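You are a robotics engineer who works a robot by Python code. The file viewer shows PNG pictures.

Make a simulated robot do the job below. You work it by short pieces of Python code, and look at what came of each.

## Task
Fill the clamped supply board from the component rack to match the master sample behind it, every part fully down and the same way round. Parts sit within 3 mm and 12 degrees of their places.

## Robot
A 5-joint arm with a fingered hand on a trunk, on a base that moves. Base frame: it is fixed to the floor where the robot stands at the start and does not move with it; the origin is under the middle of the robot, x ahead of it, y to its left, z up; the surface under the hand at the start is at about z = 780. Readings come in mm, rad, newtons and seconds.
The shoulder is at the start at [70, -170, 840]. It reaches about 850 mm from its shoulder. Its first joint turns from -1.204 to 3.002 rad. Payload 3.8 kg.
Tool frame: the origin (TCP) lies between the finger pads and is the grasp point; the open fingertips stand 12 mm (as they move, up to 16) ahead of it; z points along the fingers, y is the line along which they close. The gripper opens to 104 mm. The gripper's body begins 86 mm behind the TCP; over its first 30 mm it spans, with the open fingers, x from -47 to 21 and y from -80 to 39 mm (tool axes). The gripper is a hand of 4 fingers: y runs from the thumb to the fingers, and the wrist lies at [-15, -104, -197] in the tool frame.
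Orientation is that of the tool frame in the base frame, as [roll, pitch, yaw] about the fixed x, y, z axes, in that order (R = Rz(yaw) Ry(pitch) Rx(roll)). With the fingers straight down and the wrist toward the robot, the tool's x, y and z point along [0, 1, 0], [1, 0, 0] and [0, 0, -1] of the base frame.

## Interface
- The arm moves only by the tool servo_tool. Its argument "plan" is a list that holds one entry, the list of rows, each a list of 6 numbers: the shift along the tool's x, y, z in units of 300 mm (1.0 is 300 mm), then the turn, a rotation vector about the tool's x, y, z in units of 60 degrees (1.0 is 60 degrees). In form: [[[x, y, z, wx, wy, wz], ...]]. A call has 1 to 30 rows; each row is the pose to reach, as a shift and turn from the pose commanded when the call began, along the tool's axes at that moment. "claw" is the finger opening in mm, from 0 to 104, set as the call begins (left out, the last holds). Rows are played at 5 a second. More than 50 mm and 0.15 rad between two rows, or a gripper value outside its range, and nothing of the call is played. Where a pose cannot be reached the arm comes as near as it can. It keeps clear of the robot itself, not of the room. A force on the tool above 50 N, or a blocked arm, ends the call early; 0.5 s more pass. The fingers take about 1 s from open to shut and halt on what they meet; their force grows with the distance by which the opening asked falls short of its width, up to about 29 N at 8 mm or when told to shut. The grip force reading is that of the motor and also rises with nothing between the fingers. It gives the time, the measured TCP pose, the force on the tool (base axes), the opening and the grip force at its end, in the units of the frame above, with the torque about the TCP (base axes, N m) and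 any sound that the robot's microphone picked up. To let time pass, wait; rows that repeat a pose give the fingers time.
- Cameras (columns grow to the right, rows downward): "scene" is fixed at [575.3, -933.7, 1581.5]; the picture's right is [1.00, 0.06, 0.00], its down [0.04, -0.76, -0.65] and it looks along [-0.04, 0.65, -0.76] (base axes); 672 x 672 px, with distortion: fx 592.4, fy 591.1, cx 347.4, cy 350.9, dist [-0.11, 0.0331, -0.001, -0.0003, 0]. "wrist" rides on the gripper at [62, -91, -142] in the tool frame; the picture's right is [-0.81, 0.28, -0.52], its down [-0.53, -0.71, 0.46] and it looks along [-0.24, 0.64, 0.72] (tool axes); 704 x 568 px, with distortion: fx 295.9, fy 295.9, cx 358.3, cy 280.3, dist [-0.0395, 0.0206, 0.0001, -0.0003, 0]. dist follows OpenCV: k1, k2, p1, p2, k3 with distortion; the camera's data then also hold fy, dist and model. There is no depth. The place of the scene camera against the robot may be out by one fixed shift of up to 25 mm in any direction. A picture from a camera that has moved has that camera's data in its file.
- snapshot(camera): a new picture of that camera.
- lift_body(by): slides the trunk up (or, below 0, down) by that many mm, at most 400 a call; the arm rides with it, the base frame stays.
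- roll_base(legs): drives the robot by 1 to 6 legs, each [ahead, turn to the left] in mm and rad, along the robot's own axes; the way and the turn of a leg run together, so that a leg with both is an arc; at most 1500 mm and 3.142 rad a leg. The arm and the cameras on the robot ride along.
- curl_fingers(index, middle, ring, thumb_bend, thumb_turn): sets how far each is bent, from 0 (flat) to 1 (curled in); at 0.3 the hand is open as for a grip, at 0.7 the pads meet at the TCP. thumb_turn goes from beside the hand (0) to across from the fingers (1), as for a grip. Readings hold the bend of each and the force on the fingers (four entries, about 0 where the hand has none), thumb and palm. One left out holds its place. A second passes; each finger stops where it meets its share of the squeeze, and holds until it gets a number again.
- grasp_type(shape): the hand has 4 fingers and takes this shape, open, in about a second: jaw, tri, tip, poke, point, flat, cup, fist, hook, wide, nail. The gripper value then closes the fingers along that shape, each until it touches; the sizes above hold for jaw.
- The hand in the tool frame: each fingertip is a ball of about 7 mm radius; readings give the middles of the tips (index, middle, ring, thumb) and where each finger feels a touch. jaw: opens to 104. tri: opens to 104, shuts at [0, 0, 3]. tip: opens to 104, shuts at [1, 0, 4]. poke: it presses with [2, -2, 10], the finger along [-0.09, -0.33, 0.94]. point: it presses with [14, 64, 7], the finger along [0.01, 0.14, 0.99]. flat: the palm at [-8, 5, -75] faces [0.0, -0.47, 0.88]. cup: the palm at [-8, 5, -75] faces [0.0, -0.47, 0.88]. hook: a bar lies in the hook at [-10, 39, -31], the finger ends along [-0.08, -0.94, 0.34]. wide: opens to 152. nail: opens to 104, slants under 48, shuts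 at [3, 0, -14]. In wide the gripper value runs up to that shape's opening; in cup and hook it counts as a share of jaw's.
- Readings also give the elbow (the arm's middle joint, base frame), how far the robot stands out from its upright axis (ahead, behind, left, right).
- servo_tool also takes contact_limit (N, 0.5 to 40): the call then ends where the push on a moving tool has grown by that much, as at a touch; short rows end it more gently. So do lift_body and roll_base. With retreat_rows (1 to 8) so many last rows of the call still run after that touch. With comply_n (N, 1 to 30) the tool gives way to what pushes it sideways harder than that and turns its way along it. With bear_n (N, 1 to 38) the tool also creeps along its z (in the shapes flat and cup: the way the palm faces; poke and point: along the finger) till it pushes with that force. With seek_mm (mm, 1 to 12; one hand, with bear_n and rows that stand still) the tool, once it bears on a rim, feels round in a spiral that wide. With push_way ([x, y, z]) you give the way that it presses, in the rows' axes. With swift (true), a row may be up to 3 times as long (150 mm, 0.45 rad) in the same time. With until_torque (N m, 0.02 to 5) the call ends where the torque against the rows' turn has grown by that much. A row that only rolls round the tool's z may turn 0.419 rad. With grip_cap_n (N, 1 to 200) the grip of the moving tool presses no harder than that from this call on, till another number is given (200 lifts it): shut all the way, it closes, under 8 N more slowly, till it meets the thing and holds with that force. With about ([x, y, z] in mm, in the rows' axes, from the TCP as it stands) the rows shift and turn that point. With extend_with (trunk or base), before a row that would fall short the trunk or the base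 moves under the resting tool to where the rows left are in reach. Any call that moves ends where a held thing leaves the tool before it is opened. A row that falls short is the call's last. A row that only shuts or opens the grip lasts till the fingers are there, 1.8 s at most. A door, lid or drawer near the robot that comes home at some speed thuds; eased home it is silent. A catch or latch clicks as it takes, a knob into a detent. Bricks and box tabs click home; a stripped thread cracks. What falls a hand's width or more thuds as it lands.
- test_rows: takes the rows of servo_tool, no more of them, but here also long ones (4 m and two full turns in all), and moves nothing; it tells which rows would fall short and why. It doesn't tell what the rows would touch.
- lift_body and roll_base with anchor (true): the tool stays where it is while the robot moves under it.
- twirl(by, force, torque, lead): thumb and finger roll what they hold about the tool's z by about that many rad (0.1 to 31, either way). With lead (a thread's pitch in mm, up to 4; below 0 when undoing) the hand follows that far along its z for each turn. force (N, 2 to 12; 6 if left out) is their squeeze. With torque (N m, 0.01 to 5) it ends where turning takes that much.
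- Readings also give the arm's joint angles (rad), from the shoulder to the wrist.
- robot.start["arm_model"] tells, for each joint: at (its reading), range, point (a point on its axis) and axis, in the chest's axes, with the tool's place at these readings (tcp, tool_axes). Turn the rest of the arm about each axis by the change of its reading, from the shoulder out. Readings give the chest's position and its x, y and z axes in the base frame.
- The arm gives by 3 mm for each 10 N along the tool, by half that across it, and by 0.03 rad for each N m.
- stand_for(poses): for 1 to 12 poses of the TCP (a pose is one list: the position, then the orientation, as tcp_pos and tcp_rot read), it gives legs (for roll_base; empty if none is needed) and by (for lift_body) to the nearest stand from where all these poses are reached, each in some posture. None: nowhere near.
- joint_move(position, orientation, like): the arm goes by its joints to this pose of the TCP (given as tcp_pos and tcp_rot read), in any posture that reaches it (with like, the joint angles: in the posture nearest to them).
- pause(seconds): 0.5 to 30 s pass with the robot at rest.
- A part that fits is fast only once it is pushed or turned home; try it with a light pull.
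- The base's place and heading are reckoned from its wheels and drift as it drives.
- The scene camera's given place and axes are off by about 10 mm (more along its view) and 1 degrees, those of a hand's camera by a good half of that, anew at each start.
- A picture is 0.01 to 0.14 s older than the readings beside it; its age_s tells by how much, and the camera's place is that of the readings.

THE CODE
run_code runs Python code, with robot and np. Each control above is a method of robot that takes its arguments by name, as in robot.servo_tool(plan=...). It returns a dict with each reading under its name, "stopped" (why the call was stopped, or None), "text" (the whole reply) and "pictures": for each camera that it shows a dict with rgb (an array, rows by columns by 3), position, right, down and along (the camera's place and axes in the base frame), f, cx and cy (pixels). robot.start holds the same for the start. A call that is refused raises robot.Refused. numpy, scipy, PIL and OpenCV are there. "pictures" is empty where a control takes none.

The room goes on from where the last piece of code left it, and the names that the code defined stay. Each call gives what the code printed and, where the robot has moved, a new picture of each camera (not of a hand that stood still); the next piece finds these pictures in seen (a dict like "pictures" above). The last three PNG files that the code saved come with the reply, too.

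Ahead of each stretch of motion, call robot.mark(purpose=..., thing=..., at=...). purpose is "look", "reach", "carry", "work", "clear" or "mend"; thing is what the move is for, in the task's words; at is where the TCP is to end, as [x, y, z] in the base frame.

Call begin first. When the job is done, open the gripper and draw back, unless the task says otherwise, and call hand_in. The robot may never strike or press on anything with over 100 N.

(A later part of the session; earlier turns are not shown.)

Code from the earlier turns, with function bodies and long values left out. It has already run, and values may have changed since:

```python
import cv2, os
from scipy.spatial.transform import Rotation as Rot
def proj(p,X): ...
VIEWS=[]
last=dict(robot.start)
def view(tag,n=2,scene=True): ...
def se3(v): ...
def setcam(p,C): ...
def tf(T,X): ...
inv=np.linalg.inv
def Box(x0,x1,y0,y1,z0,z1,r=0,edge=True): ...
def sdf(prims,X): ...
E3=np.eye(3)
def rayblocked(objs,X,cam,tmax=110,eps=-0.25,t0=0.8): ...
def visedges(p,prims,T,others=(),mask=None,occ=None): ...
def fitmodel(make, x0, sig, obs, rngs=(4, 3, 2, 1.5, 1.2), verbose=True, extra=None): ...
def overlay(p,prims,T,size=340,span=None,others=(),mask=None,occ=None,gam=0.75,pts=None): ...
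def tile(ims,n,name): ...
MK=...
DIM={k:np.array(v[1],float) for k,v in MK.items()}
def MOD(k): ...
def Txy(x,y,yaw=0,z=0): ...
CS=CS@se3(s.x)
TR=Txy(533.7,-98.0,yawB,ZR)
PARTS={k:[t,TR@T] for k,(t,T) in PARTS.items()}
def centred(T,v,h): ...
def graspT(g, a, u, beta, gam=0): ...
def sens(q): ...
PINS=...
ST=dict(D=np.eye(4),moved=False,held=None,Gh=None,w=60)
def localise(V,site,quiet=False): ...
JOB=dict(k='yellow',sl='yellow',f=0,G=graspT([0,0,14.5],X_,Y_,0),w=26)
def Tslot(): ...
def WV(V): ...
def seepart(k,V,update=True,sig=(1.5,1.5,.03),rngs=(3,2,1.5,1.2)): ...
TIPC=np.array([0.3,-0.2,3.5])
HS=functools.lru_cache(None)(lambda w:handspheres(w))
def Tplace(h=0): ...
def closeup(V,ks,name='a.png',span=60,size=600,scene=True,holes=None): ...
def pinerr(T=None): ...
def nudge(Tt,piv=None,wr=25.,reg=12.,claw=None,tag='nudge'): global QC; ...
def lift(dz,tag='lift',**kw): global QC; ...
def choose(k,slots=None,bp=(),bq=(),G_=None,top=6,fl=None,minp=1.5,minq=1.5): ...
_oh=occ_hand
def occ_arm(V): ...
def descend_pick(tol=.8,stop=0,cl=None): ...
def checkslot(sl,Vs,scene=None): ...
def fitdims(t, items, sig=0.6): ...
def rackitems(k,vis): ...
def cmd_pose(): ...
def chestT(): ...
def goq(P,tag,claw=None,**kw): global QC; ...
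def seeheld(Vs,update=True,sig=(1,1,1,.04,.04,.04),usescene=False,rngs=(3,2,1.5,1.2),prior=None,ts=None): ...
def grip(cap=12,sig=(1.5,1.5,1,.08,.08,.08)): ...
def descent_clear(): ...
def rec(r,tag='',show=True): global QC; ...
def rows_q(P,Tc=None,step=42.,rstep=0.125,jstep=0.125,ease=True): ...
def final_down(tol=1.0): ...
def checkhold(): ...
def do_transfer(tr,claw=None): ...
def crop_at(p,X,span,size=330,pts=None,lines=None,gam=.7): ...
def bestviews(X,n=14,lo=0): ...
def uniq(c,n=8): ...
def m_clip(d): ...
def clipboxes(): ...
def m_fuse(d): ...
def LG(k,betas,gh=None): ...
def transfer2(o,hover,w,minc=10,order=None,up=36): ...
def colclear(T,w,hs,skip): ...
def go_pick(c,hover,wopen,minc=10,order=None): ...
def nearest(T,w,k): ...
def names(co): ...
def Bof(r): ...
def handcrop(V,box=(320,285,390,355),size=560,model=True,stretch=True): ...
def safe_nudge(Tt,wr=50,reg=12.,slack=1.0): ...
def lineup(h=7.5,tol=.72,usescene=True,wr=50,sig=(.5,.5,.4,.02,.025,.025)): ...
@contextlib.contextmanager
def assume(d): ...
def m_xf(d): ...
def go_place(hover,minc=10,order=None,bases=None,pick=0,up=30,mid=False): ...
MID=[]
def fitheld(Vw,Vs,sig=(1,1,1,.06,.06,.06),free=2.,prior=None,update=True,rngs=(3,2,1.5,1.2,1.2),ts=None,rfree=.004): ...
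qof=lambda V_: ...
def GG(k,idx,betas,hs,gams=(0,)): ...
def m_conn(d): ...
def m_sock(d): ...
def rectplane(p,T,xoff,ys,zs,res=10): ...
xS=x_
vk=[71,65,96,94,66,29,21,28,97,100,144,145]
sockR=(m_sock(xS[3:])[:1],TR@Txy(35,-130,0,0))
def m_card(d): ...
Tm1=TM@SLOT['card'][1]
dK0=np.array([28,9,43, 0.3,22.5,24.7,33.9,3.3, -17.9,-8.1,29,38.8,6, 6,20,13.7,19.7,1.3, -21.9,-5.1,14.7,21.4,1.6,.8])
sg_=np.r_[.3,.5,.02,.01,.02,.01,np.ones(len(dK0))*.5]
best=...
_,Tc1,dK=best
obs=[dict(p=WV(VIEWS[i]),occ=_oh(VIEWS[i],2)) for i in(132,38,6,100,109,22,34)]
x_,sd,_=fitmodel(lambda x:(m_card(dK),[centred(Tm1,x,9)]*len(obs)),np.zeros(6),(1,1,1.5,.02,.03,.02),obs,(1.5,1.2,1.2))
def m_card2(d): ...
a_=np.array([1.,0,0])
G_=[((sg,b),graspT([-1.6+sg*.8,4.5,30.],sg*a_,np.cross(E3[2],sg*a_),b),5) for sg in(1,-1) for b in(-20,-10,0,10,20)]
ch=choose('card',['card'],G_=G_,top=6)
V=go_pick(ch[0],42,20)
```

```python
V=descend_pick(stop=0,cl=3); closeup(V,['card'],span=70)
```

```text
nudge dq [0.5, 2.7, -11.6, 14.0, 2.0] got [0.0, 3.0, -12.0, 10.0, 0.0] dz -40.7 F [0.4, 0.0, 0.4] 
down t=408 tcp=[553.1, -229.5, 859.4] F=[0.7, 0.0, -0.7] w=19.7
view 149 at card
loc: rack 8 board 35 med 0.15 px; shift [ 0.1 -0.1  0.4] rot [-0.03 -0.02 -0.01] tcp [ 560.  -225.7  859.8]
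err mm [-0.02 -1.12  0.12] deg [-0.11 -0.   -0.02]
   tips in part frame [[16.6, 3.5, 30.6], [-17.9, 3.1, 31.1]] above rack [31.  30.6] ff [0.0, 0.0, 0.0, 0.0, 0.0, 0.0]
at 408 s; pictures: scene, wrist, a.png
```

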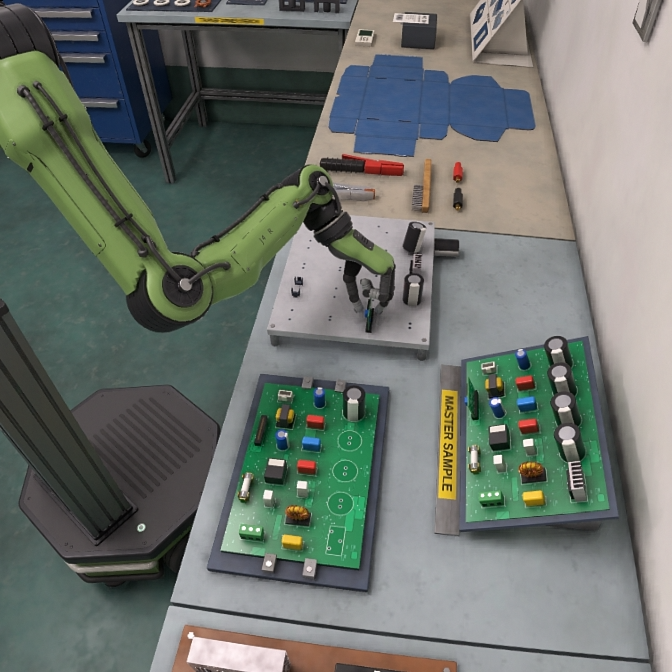

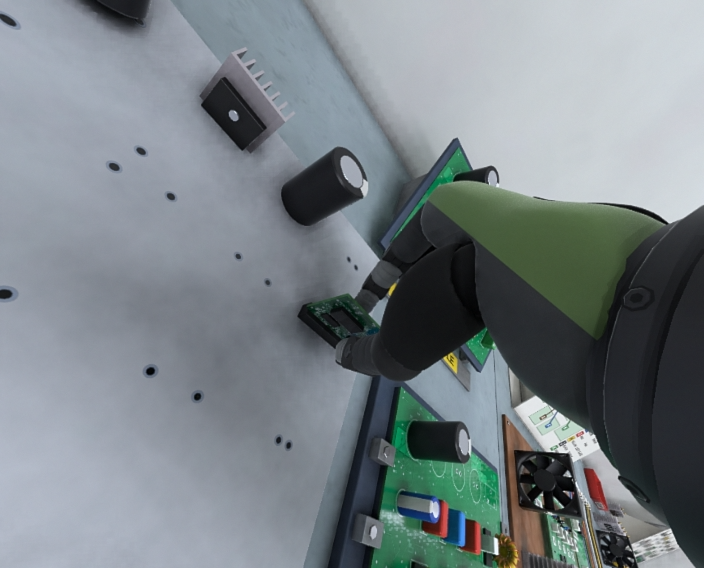

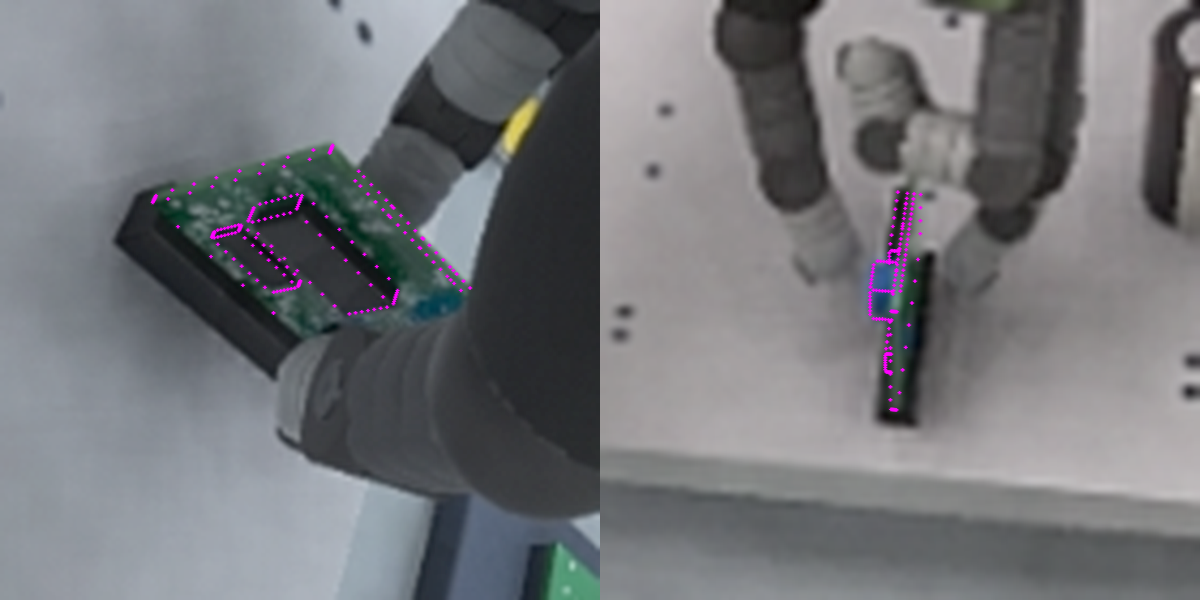

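```python
JOB['ts']=50
V=grip(22,sig=(1.5,1.5,.6,.06,.06,.08)); closeup(V,['card'],span=70); print(last['touch'],last['contact_force'])
```

```text
close t=409 tcp=[553.1, -229.6, 859.2] F=[0.3, -0.4, -0.5] w=3.0 EX {'mean force': [-0.11, 0.07, 0.21]}
   tips [0.8, 7.5, 4.2] [0.3, -7.1, 1.9] ff [21.2, 0.0, 0.1, 0.1, 20.7, 0.1] bend [0.69, 0.96, 0.98, 0.7, 1.0]
view 150 grip card
   n [135, 95] med px 0.34 inl 0.72
   in hand moved [ 0.27  1.41 -0.08] [-1.   0.1 -1.5] sd [0.18 0.19 0.34] [0.5 0.8 0.5] gap [0.05 0.49]
   tips in part frame [[5.5, 3.1, 29.1], [-9.1, 3.9, 31.6]] above rack [29.4 31.3] ff [21.2, 0.0, 0.1, 0.1, 20.7, 0.1]
[[1.1, 4.3, 3.5], None, None, [-0.2, -2.4, 3.3]] [0.3, -0.4, -0.5]
at 409 s; pictures: scene, wrist, a.png
```

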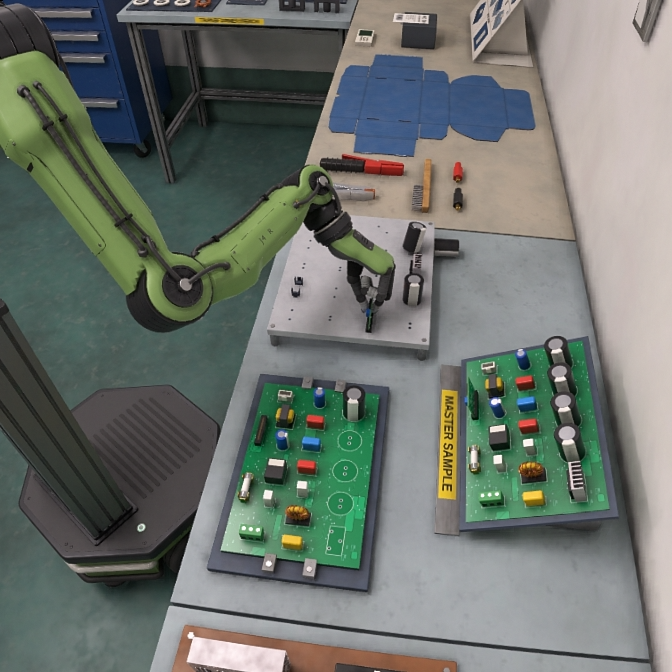

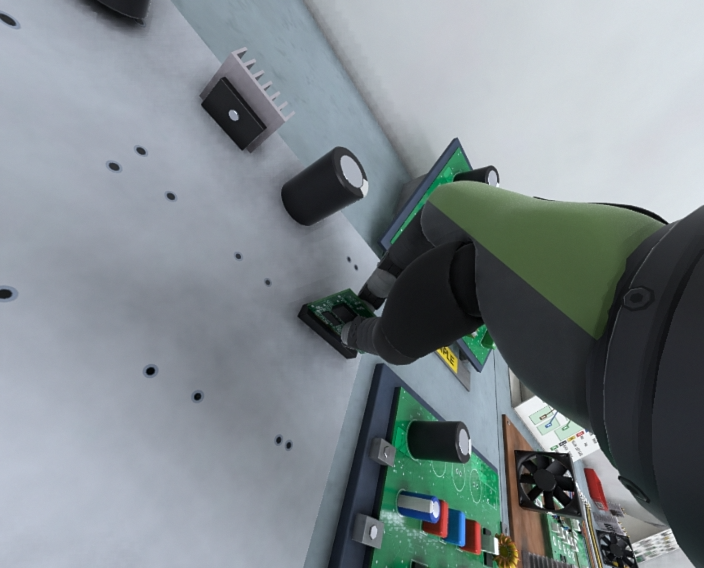

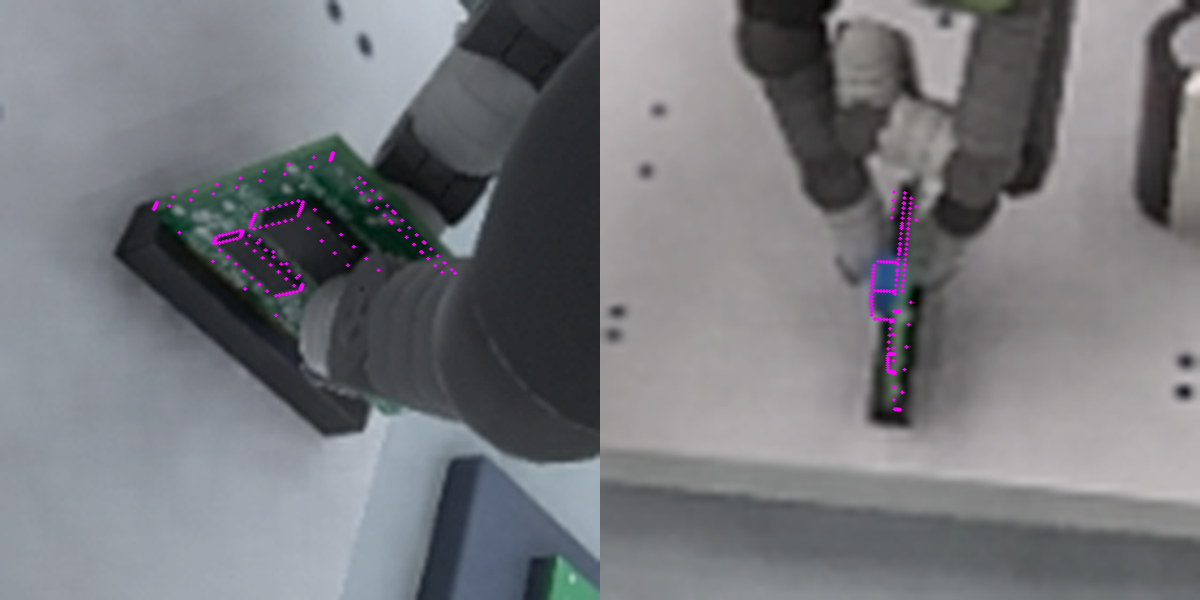

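```python
from scipy.optimize import least_squares
from scipy import ndimage
def gray(p,s=.7):
    g=p['rgb'].astype(np.float32)@np.array([.45,.35,.2],np.float32); return np.log(cv2.GaussianBlur(g,(0,0),s)+12)
def samp(g,uv): return ndimage.map_coordinates(g,[uv[:,1],uv[:,0]],order=1,mode='nearest')
# template: points on the card's front (pcb face and chip tops) seen in view 149
def cardpts():
    Y,Z=np.meshgrid(np.arange(-27.5,27.6,.6),np.arange(9.5,42.6,.6)); P=np.c_[np.full(Y.size,-.8),Y.ravel(),Z.ravel()]; pr=MOD('card')
    for b in pr[1:5]:
        m=(np.abs(P[:,1:]-b['c'][1:])<b['h'][1:]).all(1); P[m,0]=b['c'][0]-b['h'][0]
    return P
CP=cardpts(); Vt=VIEWS[149]; pt=WV(Vt); Xw=tf(Tc1,CP)
okT=~rayblocked([(MOD('card')[:5],Tc1)],Xw+Tc1[:3,0]*-.15,np.array(pt['position']))&(_oh(Vt,2)(pt,Xw)>0)
def texres(T,V_,s,ok):
    p=WV(V_); a=samp(gray(pt,s),proj(pt,Xw[ok])); b=samp(gray(p,s),proj(p,tf(T,CP[ok]))); a=(a-a.mean())/a.std(); b=(b-b.mean())/b.std(); return a-b
def texfit(V_,T0_,starts=1):
    p=WV(V_); ok=okT&(_oh(V_,3)(p,tf(T0_,CP))>0); ga={s:samp(gray(pt,s),proj(pt,Xw[ok])) for s in(2,1.2,.7)}; gb={s:gray(p,s) for s in ga}; nz=lambda v:(v-v.mean())/v.std(); best=None; rs=np.random.RandomState(0)
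    for it in range(starts):
        x=rs.randn(6)*[1.5,1.5,1.5,.04,.05,.04]*(it>0)
        for s in ga:
            f=lambda x:np.r_[nz(ga[s])-nz(samp(gb[s],proj(p,tf(centred(T0_,x,30),CP[ok])))),x/[1,1,1,.04,.04,.04]*.5]
            r=least_squares(f,x,x_scale=[1,1,1,.03,.03,.03],loss='soft_l1',f_scale=.5,diff_step=None); x=r.x
        if best is None or r.cost<best[0]: best=(r.cost,x,1-np.mean(r.fun[:-6]**2)/2)
    print('   tex n',ok.sum(),'ncc %.2f'%best[2],best[1][:3].round(2),np.degrees(best[1][3:]).round(1)); return centred(T0_,best[1],30)
Tn=texfit(V,Tc1,8); ST['Gh']=inv(Tn)@V['T']; PARTS['card'][1]=Tn
seeheld([V],True,usescene=True,sig=(.7,.7,.7,.03,.03,.03),rngs=(1.5,1.2,1.)); L_=inv(TR)@PARTS['card'][1]; print(tf(L_,[[0,-20,9],[0,20,9]]),Rot.from_matrix(L_[:3,:3]).as_euler('xyz',degrees=True)); closeup(V,['card'],span=60)
```

```text
tex n 1579 ncc 0.65 [1.23 0.22 0.64] [-0.2  5.1 -1.8]
   n [148, 93] med px 0.19 inl 0.90
   in hand moved [ 0.53  0.59 -0.35] [-1.2 -0.  -1.2] sd [0.14 0.15 0.26] [0.4 0.5 0.4] gap [-0.33  1.04]
[[  34.78 -149.48    9.95]
 [  34.94 -109.48    9.83]] [-0.16  2.89 -0.23]
at 409 s; pictures: a.png
```

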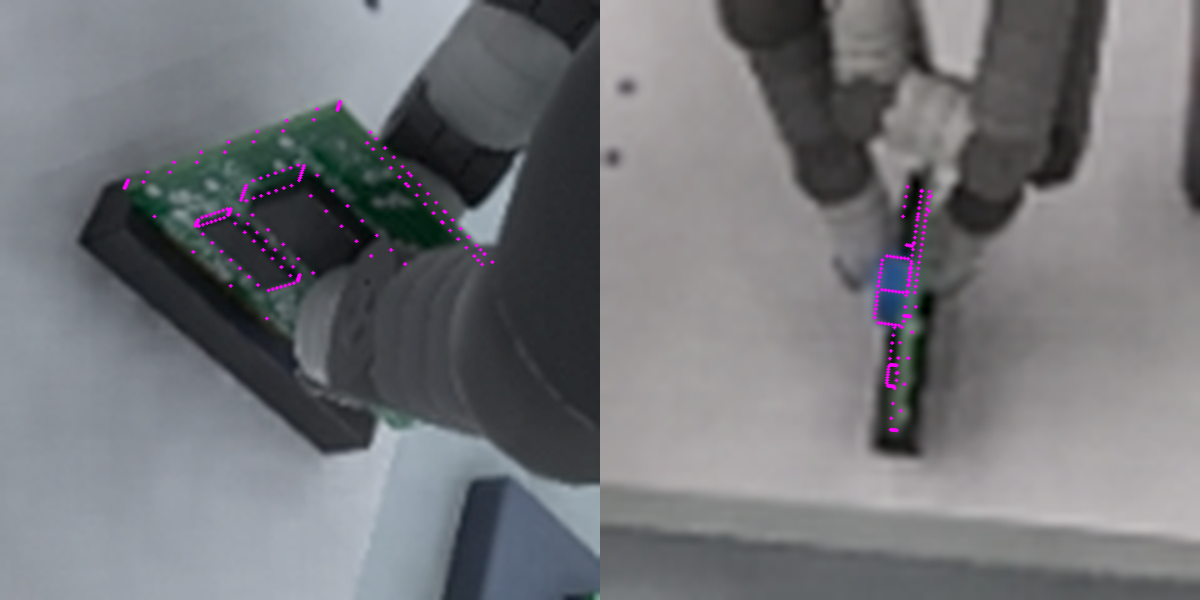

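```python
V=go_place(26,mid=True)
Tn=texfit(V,V['T']@inv(ST['Gh']),6); ST['Gh']=inv(Tn)@V['T']; PARTS['card'][1]=Tn
seeheld([V],True,usescene=True,sig=(.7,.7,.7,.03,.03,.03),rngs=(1.5,1.2,1.)); E=pinerr(); closeup(V,['card'],span=60); print(last['fingertips'],last['finger forces']); descent_clear()
tile([handcrop(m,(285,275,385,375),400,False) for m in MID+[V]],len(MID)+1,'b.png')
```

```text
0 c7.8 base [ -58. -235.] h27 q [-0.53  0.97  2.4  -1.58  1.06] z1211 dq0.079 dz17 [[0.0, -0.47]]
1 c7.9 base [ -58. -235.] h30 q [-0.66  1.09  2.39 -1.54  1.26] z1221 dq0.103 dz16 [[0.0, -0.42]]
transfer: trunk +30 to 1334, hover 123, order ba, clear (13.8, 'bigB', 5) rows 6 max tcp z 956
   column {'table': 20.0, 'rack': 20.0}
lift t=410 tcp=[552.8, -229.4, 888.1] F=[-0.9, -0.2, -0.6] w=3.0
view 151 mid lifted
roll t=412 tcp=[488.6, -507.7, 890.5] F=[0.0, 0.1, -1.0] w=3.0
view 152 mid turned
arm t=414 tcp=[390.9, -443.3, 954.6] F=[-0.3, -0.1, -0.1] w=3.0
view 153 mid high
lower t=416 tcp=[391.2, -443.8, 859.2] F=[1.1, -0.5, -0.5] w=3.0
view 154 hover slot card
loc: rack 0 board 49 med 0.13 px; shift [-2.6 -4.4  0.5] rot [-0.05 -0.01 -0.59] tcp [ 397.8 -445.4  859.8]
   tex n 1737 ncc 0.59 [1.25 0.15 0.54] [-3.5  1.6  1.5]
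   n [154, 62] med px 0.38 inl 0.69
   in hand moved [ 0.32 -0.18 -0.04] [ 1.3 -0.6 -0.3] sd [0.16 0.21 0.31] [0.4 0.6 0.5] gap [-1.31  2.05]
   pins off (slot frame) [[-3.22, 1.55, 29.05], [-4.22, 1.43, 26.19]] tilt/yaw [-4.1  3.1  1.3]
[[0.8, 7.5, 4.2], [-8.0, -2.0, -59.4], [-26.0, -3.7, -66.3], [0.3, -7.1, 1.9]] [20.0, 0.1, 0.0, 0.0, 20.0, 0.0]
   descent clearance {'xfmr': 11.7}
at 415 s; pictures: scene, wrist, a.png, b.png
```

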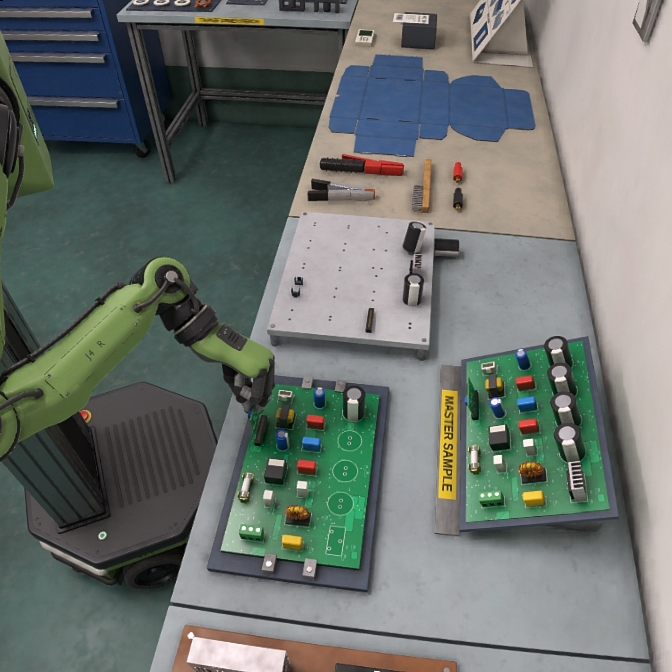

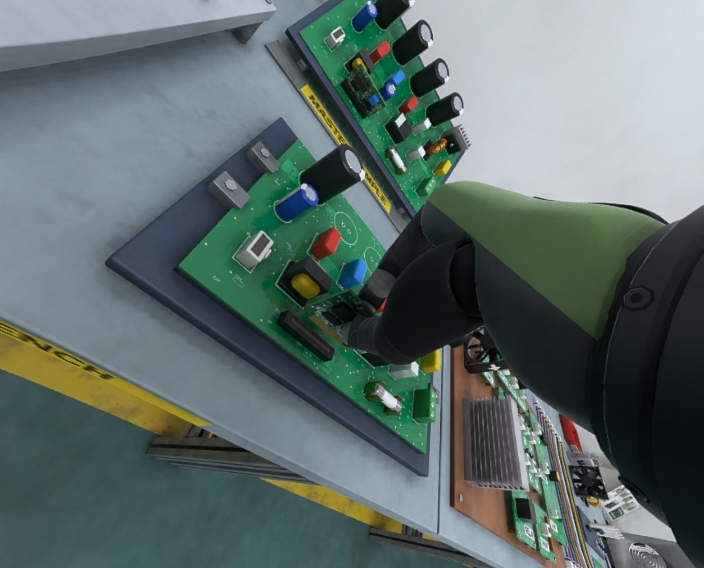

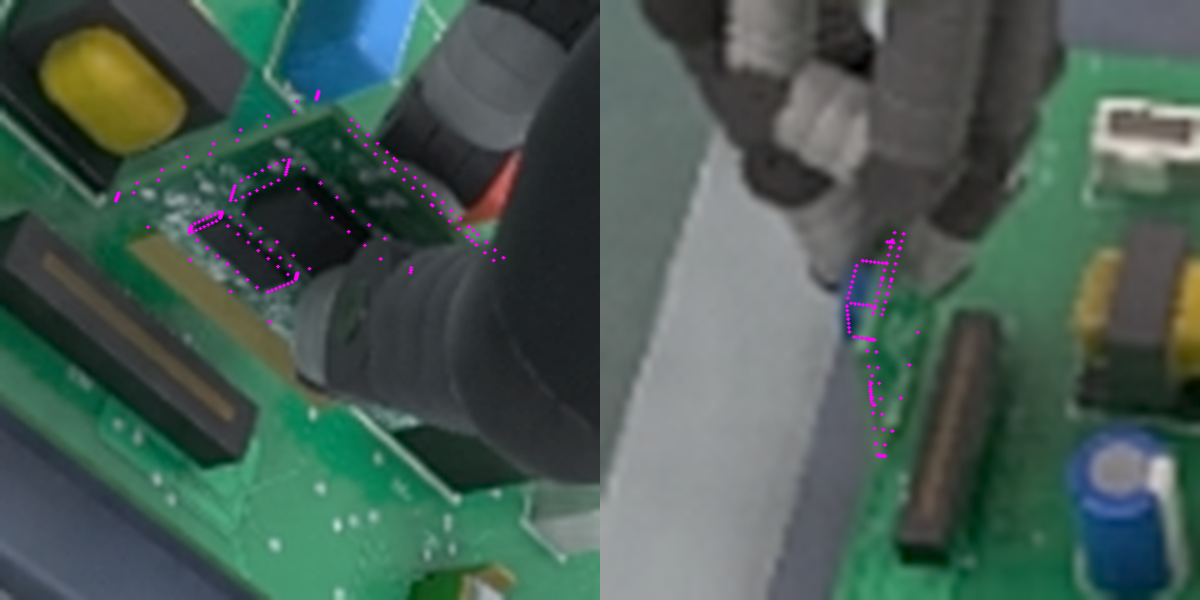

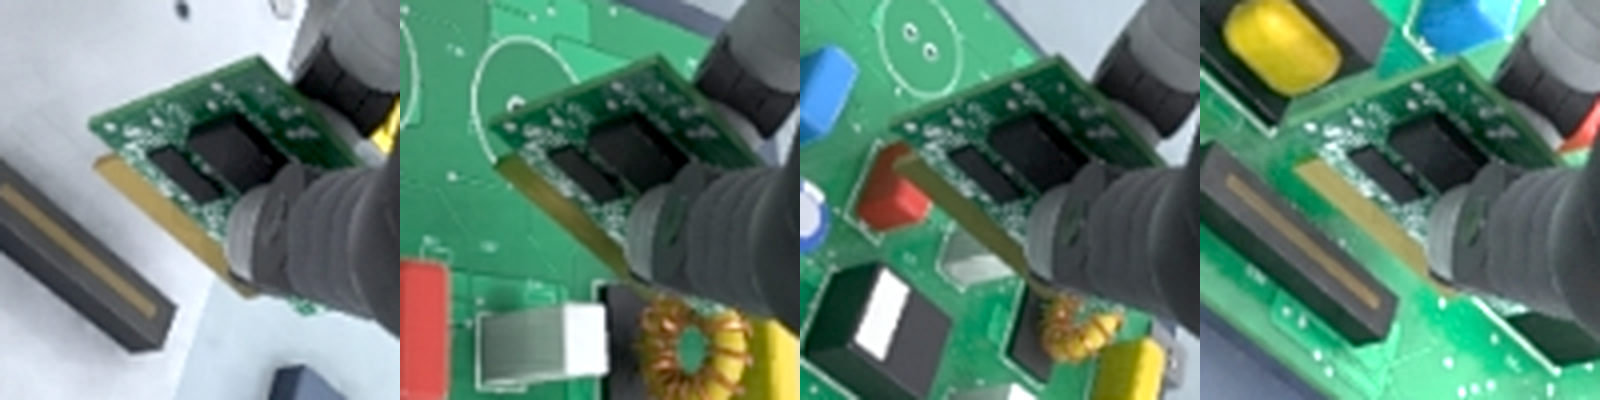

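```python
Tg=VIEWS[150]['T']; 
# pose at the grip, as fitted before
Tgp=TR@Txy(34.86,-129.48,-.23,0.89); Tgp=centred(Tgp,np.array([0,0,0,np.radians(-.16),np.radians(2.89),0]),9); Gg=inv(Tgp)@Tg
ST['Gh']=Gg.copy()
x,mk,obs_=fitheld([MID[0]],[MID[0]],sig=(1,1,1,.04,.04,.04),free=1.,rngs=(2.5,2,1.5,1.2,1.),ts=50)
G1=inv(ST['Gh']); C_=Txy(*TIPC[:2],0,TIPC[2])
obs=[dict(p=WV(V_),occ=_oh(V_,1.)) for V_ in MID+[V]]; Tv=[V_['T'] for V_ in MID+[V]]
x_,sd,_=fitmodel(lambda x:(m_card2(np.r_[dK,x[6],x[7],1]),[T_@C_@se3(x[:6])@inv(C_)@G1 for T_ in Tv]),np.r_[np.zeros(6),20,2.5],np.r_[.5,.5,.5,.02,.02,.02,1,2],obs,(2.5,2,1.5,1.2,1.)); print(x_[:3],np.degrees(x_[3:6]),x_[6:],sd)
DIM['card']=np.r_[dK,x_[6],x_[7],1]; ST['Gh']=inv(C_@se3(x_[:6])@inv(C_)@G1); PARTS['card'][1]=V['T']@inv(ST['Gh']); E=pinerr(V['T'])
tile([handcrop(m,(290,280,380,370),600,True) for m in(MID[0],V)]+[overlay(setcam(m['s'],CS),MOD('card'),m['T']@inv(ST['Gh']),600,span=26) for m in(MID[0],V)],2,'b.png')
```

```text
n [158, 153] med px 0.24 inl 0.81
   moved [ 0.03 -0.01 -0.19] [ 0.2 -0.4 -1.1] sd [0.17 0.37 0.51] [0.4 0.5 0.4] gap [-0.31  1.02] view shifts [0.3 0.2 0.2]
   n [187, 188, 190, 176] med px 0.29 inl 0.81
[ 0.    0.05 -0.02] [ 0.35  0.22 -0.29] [19.94  2.39] [0.11 0.26 0.35 0.   0.   0.01 0.16 0.16]
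   pins off (slot frame) [[-3.62, 2.64, 27.42], [-4.36, 2.64, 27.18]] tilt/yaw [-0.3  1.1  1. ]
at 415 s; pictures: b.png
```

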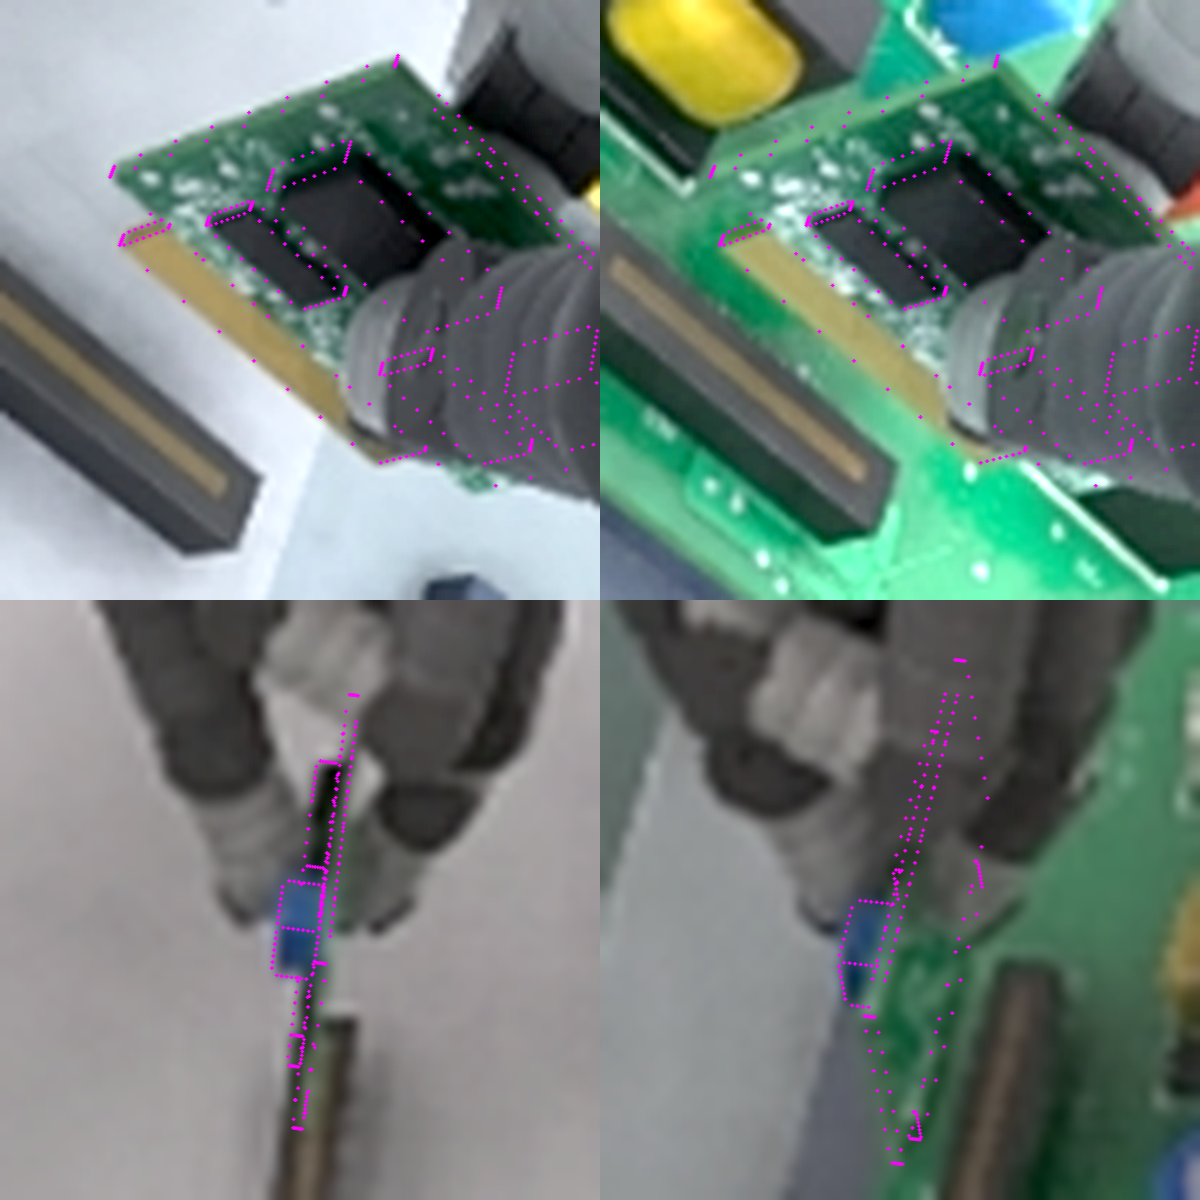

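```python
def pinerr(T=None):
    t=PARTS[ST['held']][0]; Tp=inv(Tslot())@(ST['T'] if T is None else T)@inv(ST['Gh']); P=np.array([(a,b,{'card':2.4,'fuse':8}.get(t,-5)) for a,b in PINS[t]]); E=tf(Tp,P)-P
    print('   pins off (slot frame)',E.round(2).tolist(),'tilt/yaw',np.degrees(Rot.from_matrix(Tp[:3,:3]).as_rotvec()).round(1)); return E
dz_=safe_nudge(Tplace(9.8),wr=60); lift(dz_,'down'); checkhold()
V=view('over card',n=4); localise(V,'board'); x,mk,obs_=fitheld([V],[V],sig=(.2,.2,.2,.005,.005,.005),free=.15,rngs=(1.5,1.2,1.),ts=50); E=pinerr()
def cardpic(V,name='a.png'):
    p=WV(V); box=(290,280,380,370); s=700/90; im=handcrop(V,box,700,True); raw=handcrop(V,box,700,False)
    uv,n,wt=visedges(p,m_sock(xS[3:]),Tslot(),(),None,_oh(V,1))
    for u in uv[wt>0]: q=((u+.5-box[:2])*s-.5)*16; cv2.circle(im,(int(q[0]),int(q[1])),20,(0,255,255),-1,cv2.LINE_AA,4)
    tile([im,raw],2,name)
cardpic(V)
```

```text
nudge dq [-0.7, 19.1, -1.5, -5.0, 34.3] got [-1.0, 21.0, -2.0, -2.0, 35.0] dz -20.8 F [-0.8, -0.2, 0.2] 
down t=417 tcp=[396.0, -445.6, 842.1] F=[0.9, -0.5, 0.4] w=2.9
view 155 over card
loc: rack 0 board 41 med 0.15 px; shift [-0.3 -0.5  0.3] rot [-0.02  0.01 -0.06] tcp [ 401.9 -448.3  842.1]
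   n [186, 115] med px 0.29 inl 0.84
   moved [ 0.11 -0.07  0.02] [-0.1  0.1  0.3] sd [0.09 0.1  0.14] [0.2 0.2 0.2] gap [-0.29  1.01] view shifts [-0.1 -0.  -0. ]
   pins off (slot frame) [[0.56, 0.09, 9.55], [0.68, 0.09, 9.55]] tilt/yaw [ 0.   0.1 -0.2]
at 417 s; pictures: scene, wrist, a.png
```

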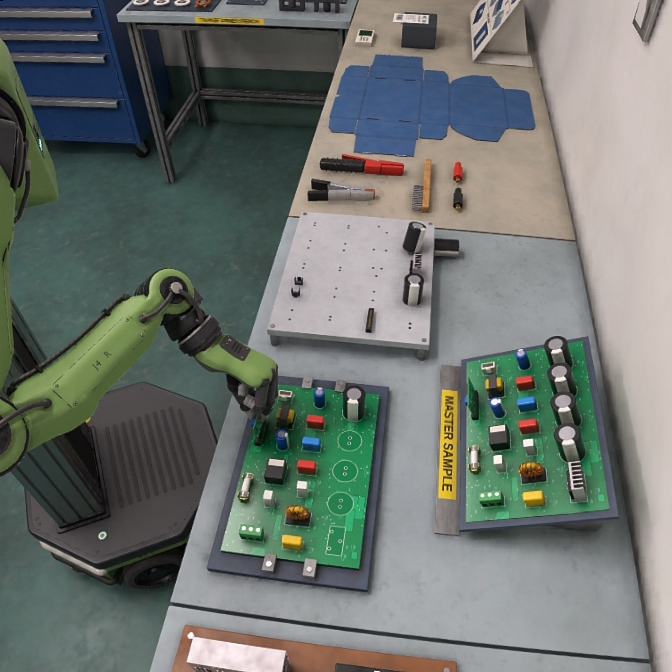

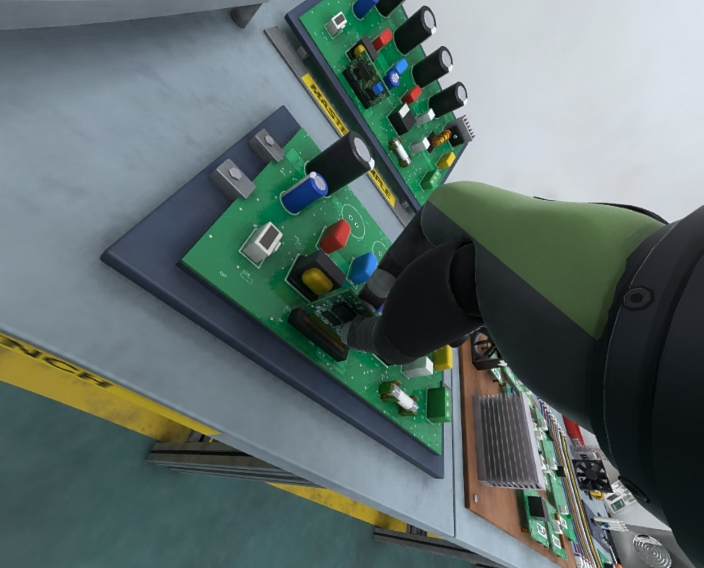

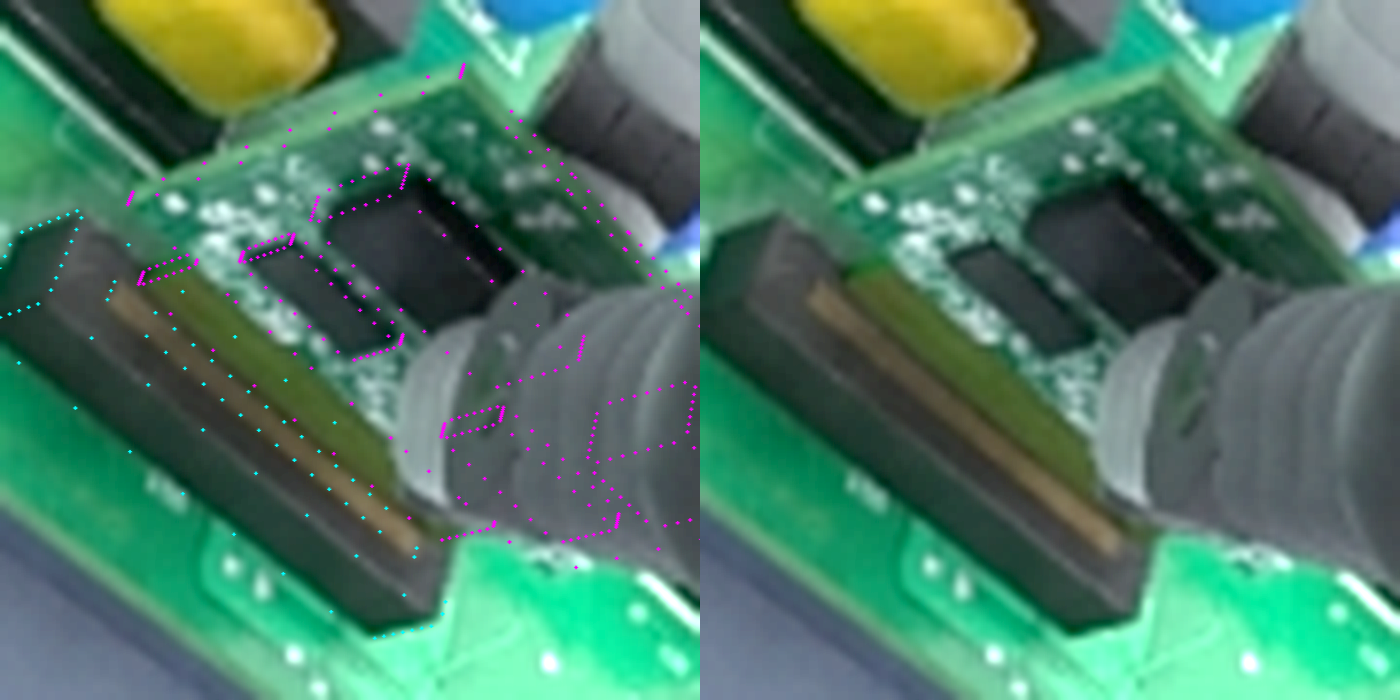

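```python
def cardtarget(h,dx=-.1,dy=0): return Txy(0,0,0,h)@Tslot()@Txy(dx,dy,0,0)@ST['Gh']
nudge(cardtarget(E[:,2].mean()),piv=tf(inv(ST['Gh']),[0,0,2.4]),wr=25,reg=20); V=view('over card',n=4); localise(V,'board'); E=pinerr(); cardpic(V)
```

```text
nudge dq [-2.1, 0.6, 1.3, 0.1, -0.3] got [-1.0, 0.0, 4.0, -2.0, 0.0] dz 0.1 F [0.5, 0.5, 0.5] 
view 156 over card
loc: rack 0 board 39 med 0.14 px; shift [ 1.   0.  -0.3] rot [ 0.04 -0.02 -0.03] tcp [ 400.9 -448.3  842. ]
   pins off (slot frame) [[-0.43, 0.05, 9.48], [-0.32, 0.05, 9.5]] tilt/yaw [ 0.   0.1 -0.2]
at 418 s; pictures: scene, wrist, a.png
```

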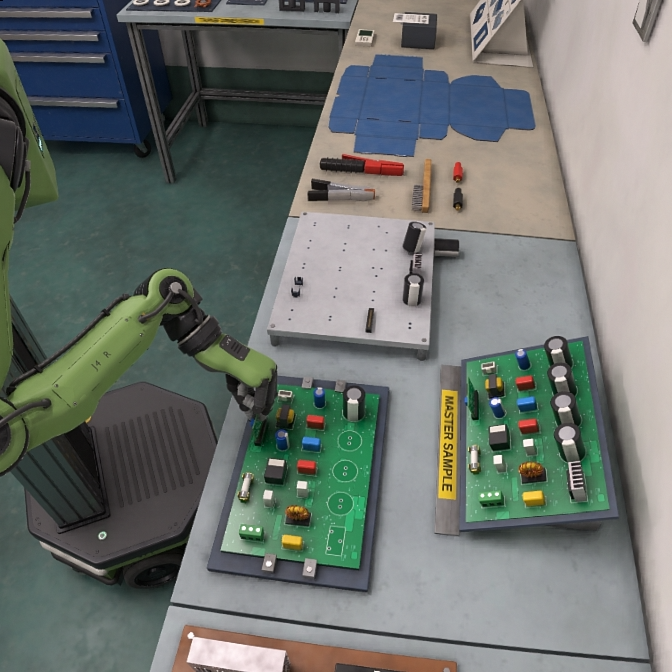

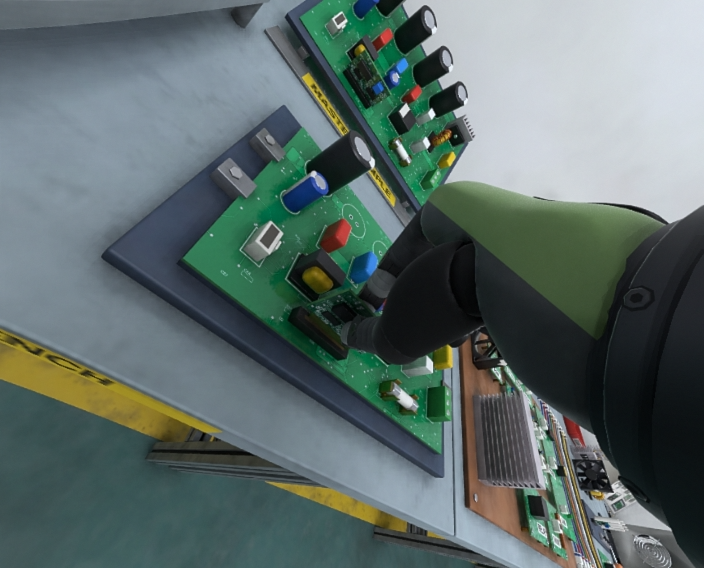

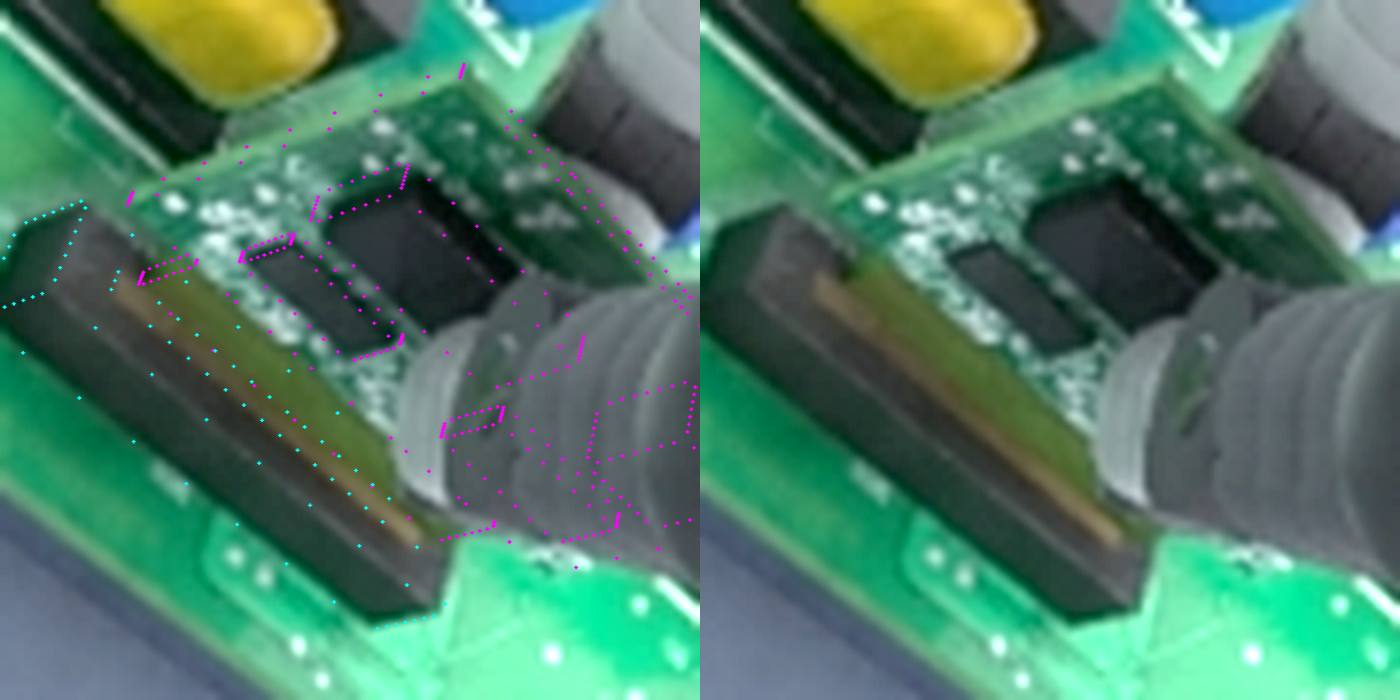

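```python
robot.mark(purpose='work',thing='control card',at=Tplace()[:3,3].round().tolist())
r=lift(-(E[:,2].mean()+3),'insert',contact_limit=5); V=view('in card',n=4); localise(V,'board'); E=pinerr(); x,mk,obs_=fitheld([V],[V],sig=(.5,.5,.7,.02,.02,.02),free=.15,rngs=(2,1.5,1.2,1.),ts=50); E=pinerr(); cardpic(V); print(last['fingertips'],last['finger forces'])
```

```text
insert t=419 tcp=[394.2, -444.4, 837.6] F=[-0.4, -0.5, 0.1] w=2.9 STOPPED: the force on the tool changed by as much as was asked; the commanded p
view 157 in card
loc: rack 0 board 37 med 0.12 px; shift [-0.  -0.7 -0.6] rot [ 0.01  0.04 -0.02] tcp [ 400.7 -447.8  837.4]
   pins off (slot frame) [[-0.63, 0.51, 4.96], [-0.47, 0.51, 4.87]] tilt/yaw [-0.1 -0.  -0.2]
   n [173, 110] med px 0.28 inl 0.87
   moved [-0.05  0.01  0.16] [-0.4 -1.  -0.3] sd [0.12 0.15 0.23] [0.3 0.5 0.4] gap [-0.32  1.02] view shifts [-0. -0. -0.]
   pins off (slot frame) [[-0.37, -0.06, 5.25], [-0.42, -0.07, 4.42]] tilt/yaw [-1.2 -0.3  0.1]
[[0.8, 7.5, 4.2], [-8.0, -2.0, -59.4], [-26.0, -3.7, -66.3], [0.3, -7.1, 1.9]] [20.0, 0.0, 0.0, 0.0, 19.9, 0.0]
at 419 s; pictures: scene, wrist, a.png
```

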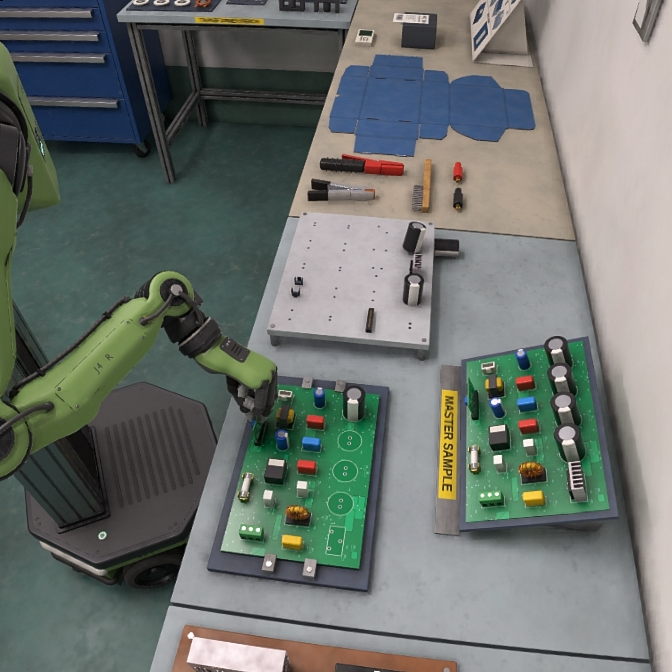

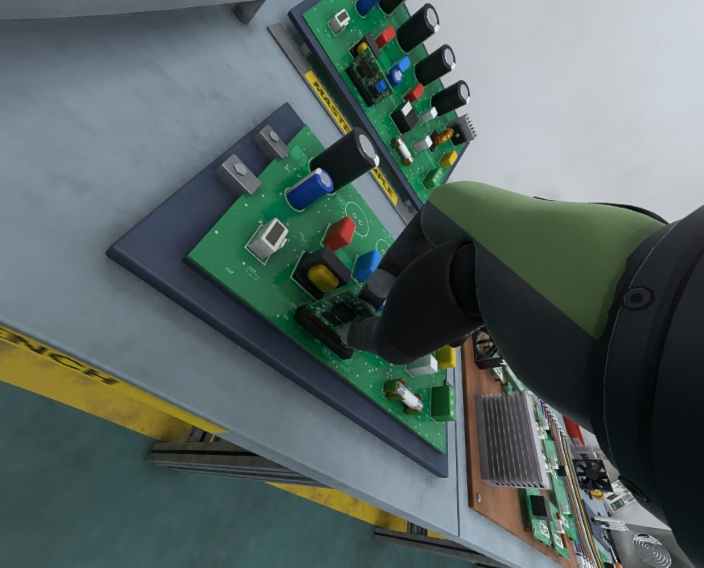

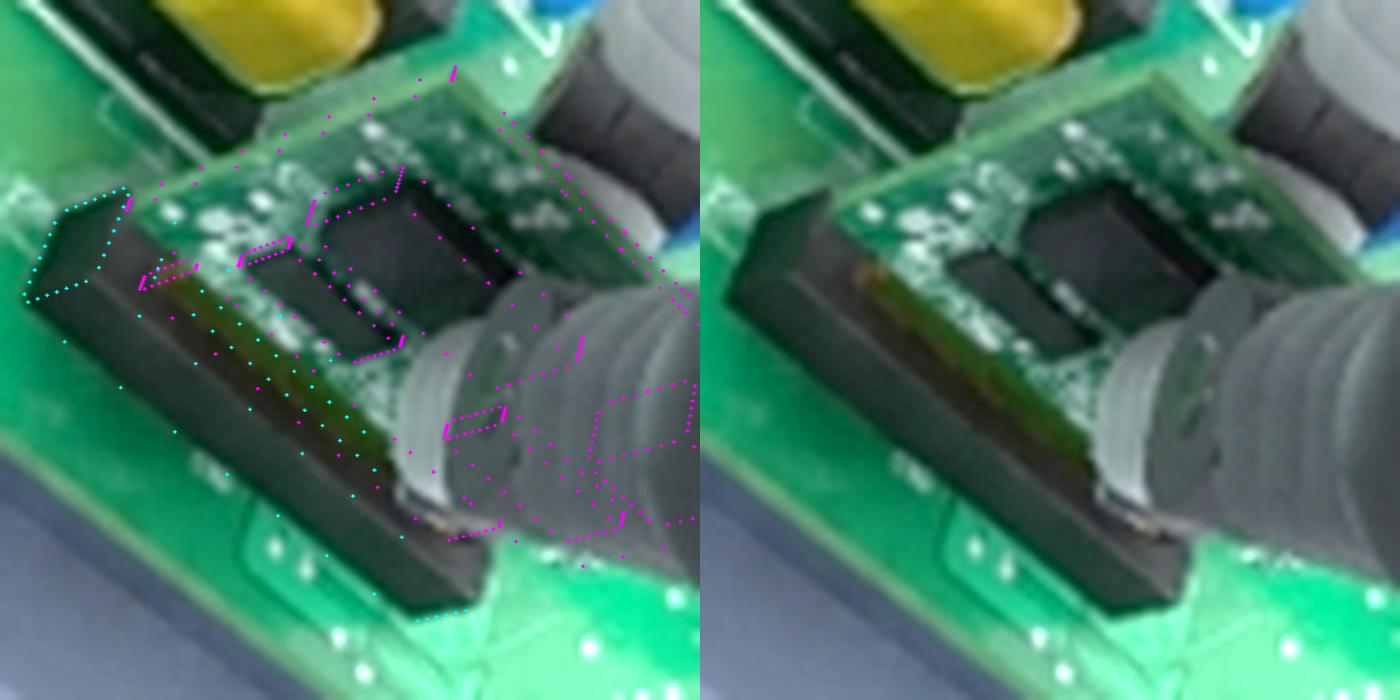

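```python
r=lift(-10.5,'press',contact_limit=20); V=view('in card',n=4); localise(V,'board'); E=pinerr(); cardpic(V); print(last['fingertips'],last['finger forces'],last.get('heard'))
```

```text
press t=420 tcp=[394.3, -442.0, 832.5] F=[0.8, -2.5, 6.9] w=3.2 STOPPED: the force on the tool changed by as much as was asked; the commanded p
view 158 in card
loc: rack 0 board 40 med 0.13 px; shift [ 0.  -0.5  1. ] rot [ 0.03  0.02 -0.1 ] tcp [ 401.  -445.2  834. ]
   pins off (slot frame) [[0.05, 2.53, 1.86], [-0.08, 2.52, 1.06]] tilt/yaw [-1.1 -0.7  0.2]
[[0.8, 7.5, 4.2], [-8.0, -2.0, -59.4], [-26.0, -3.7, -66.3], [-1.1, -5.6, 2.3]] [21.9, 0.0, 0.1, 0.0, 21.1, 0.0] None
at 420 s; pictures: scene, wrist, a.png
```

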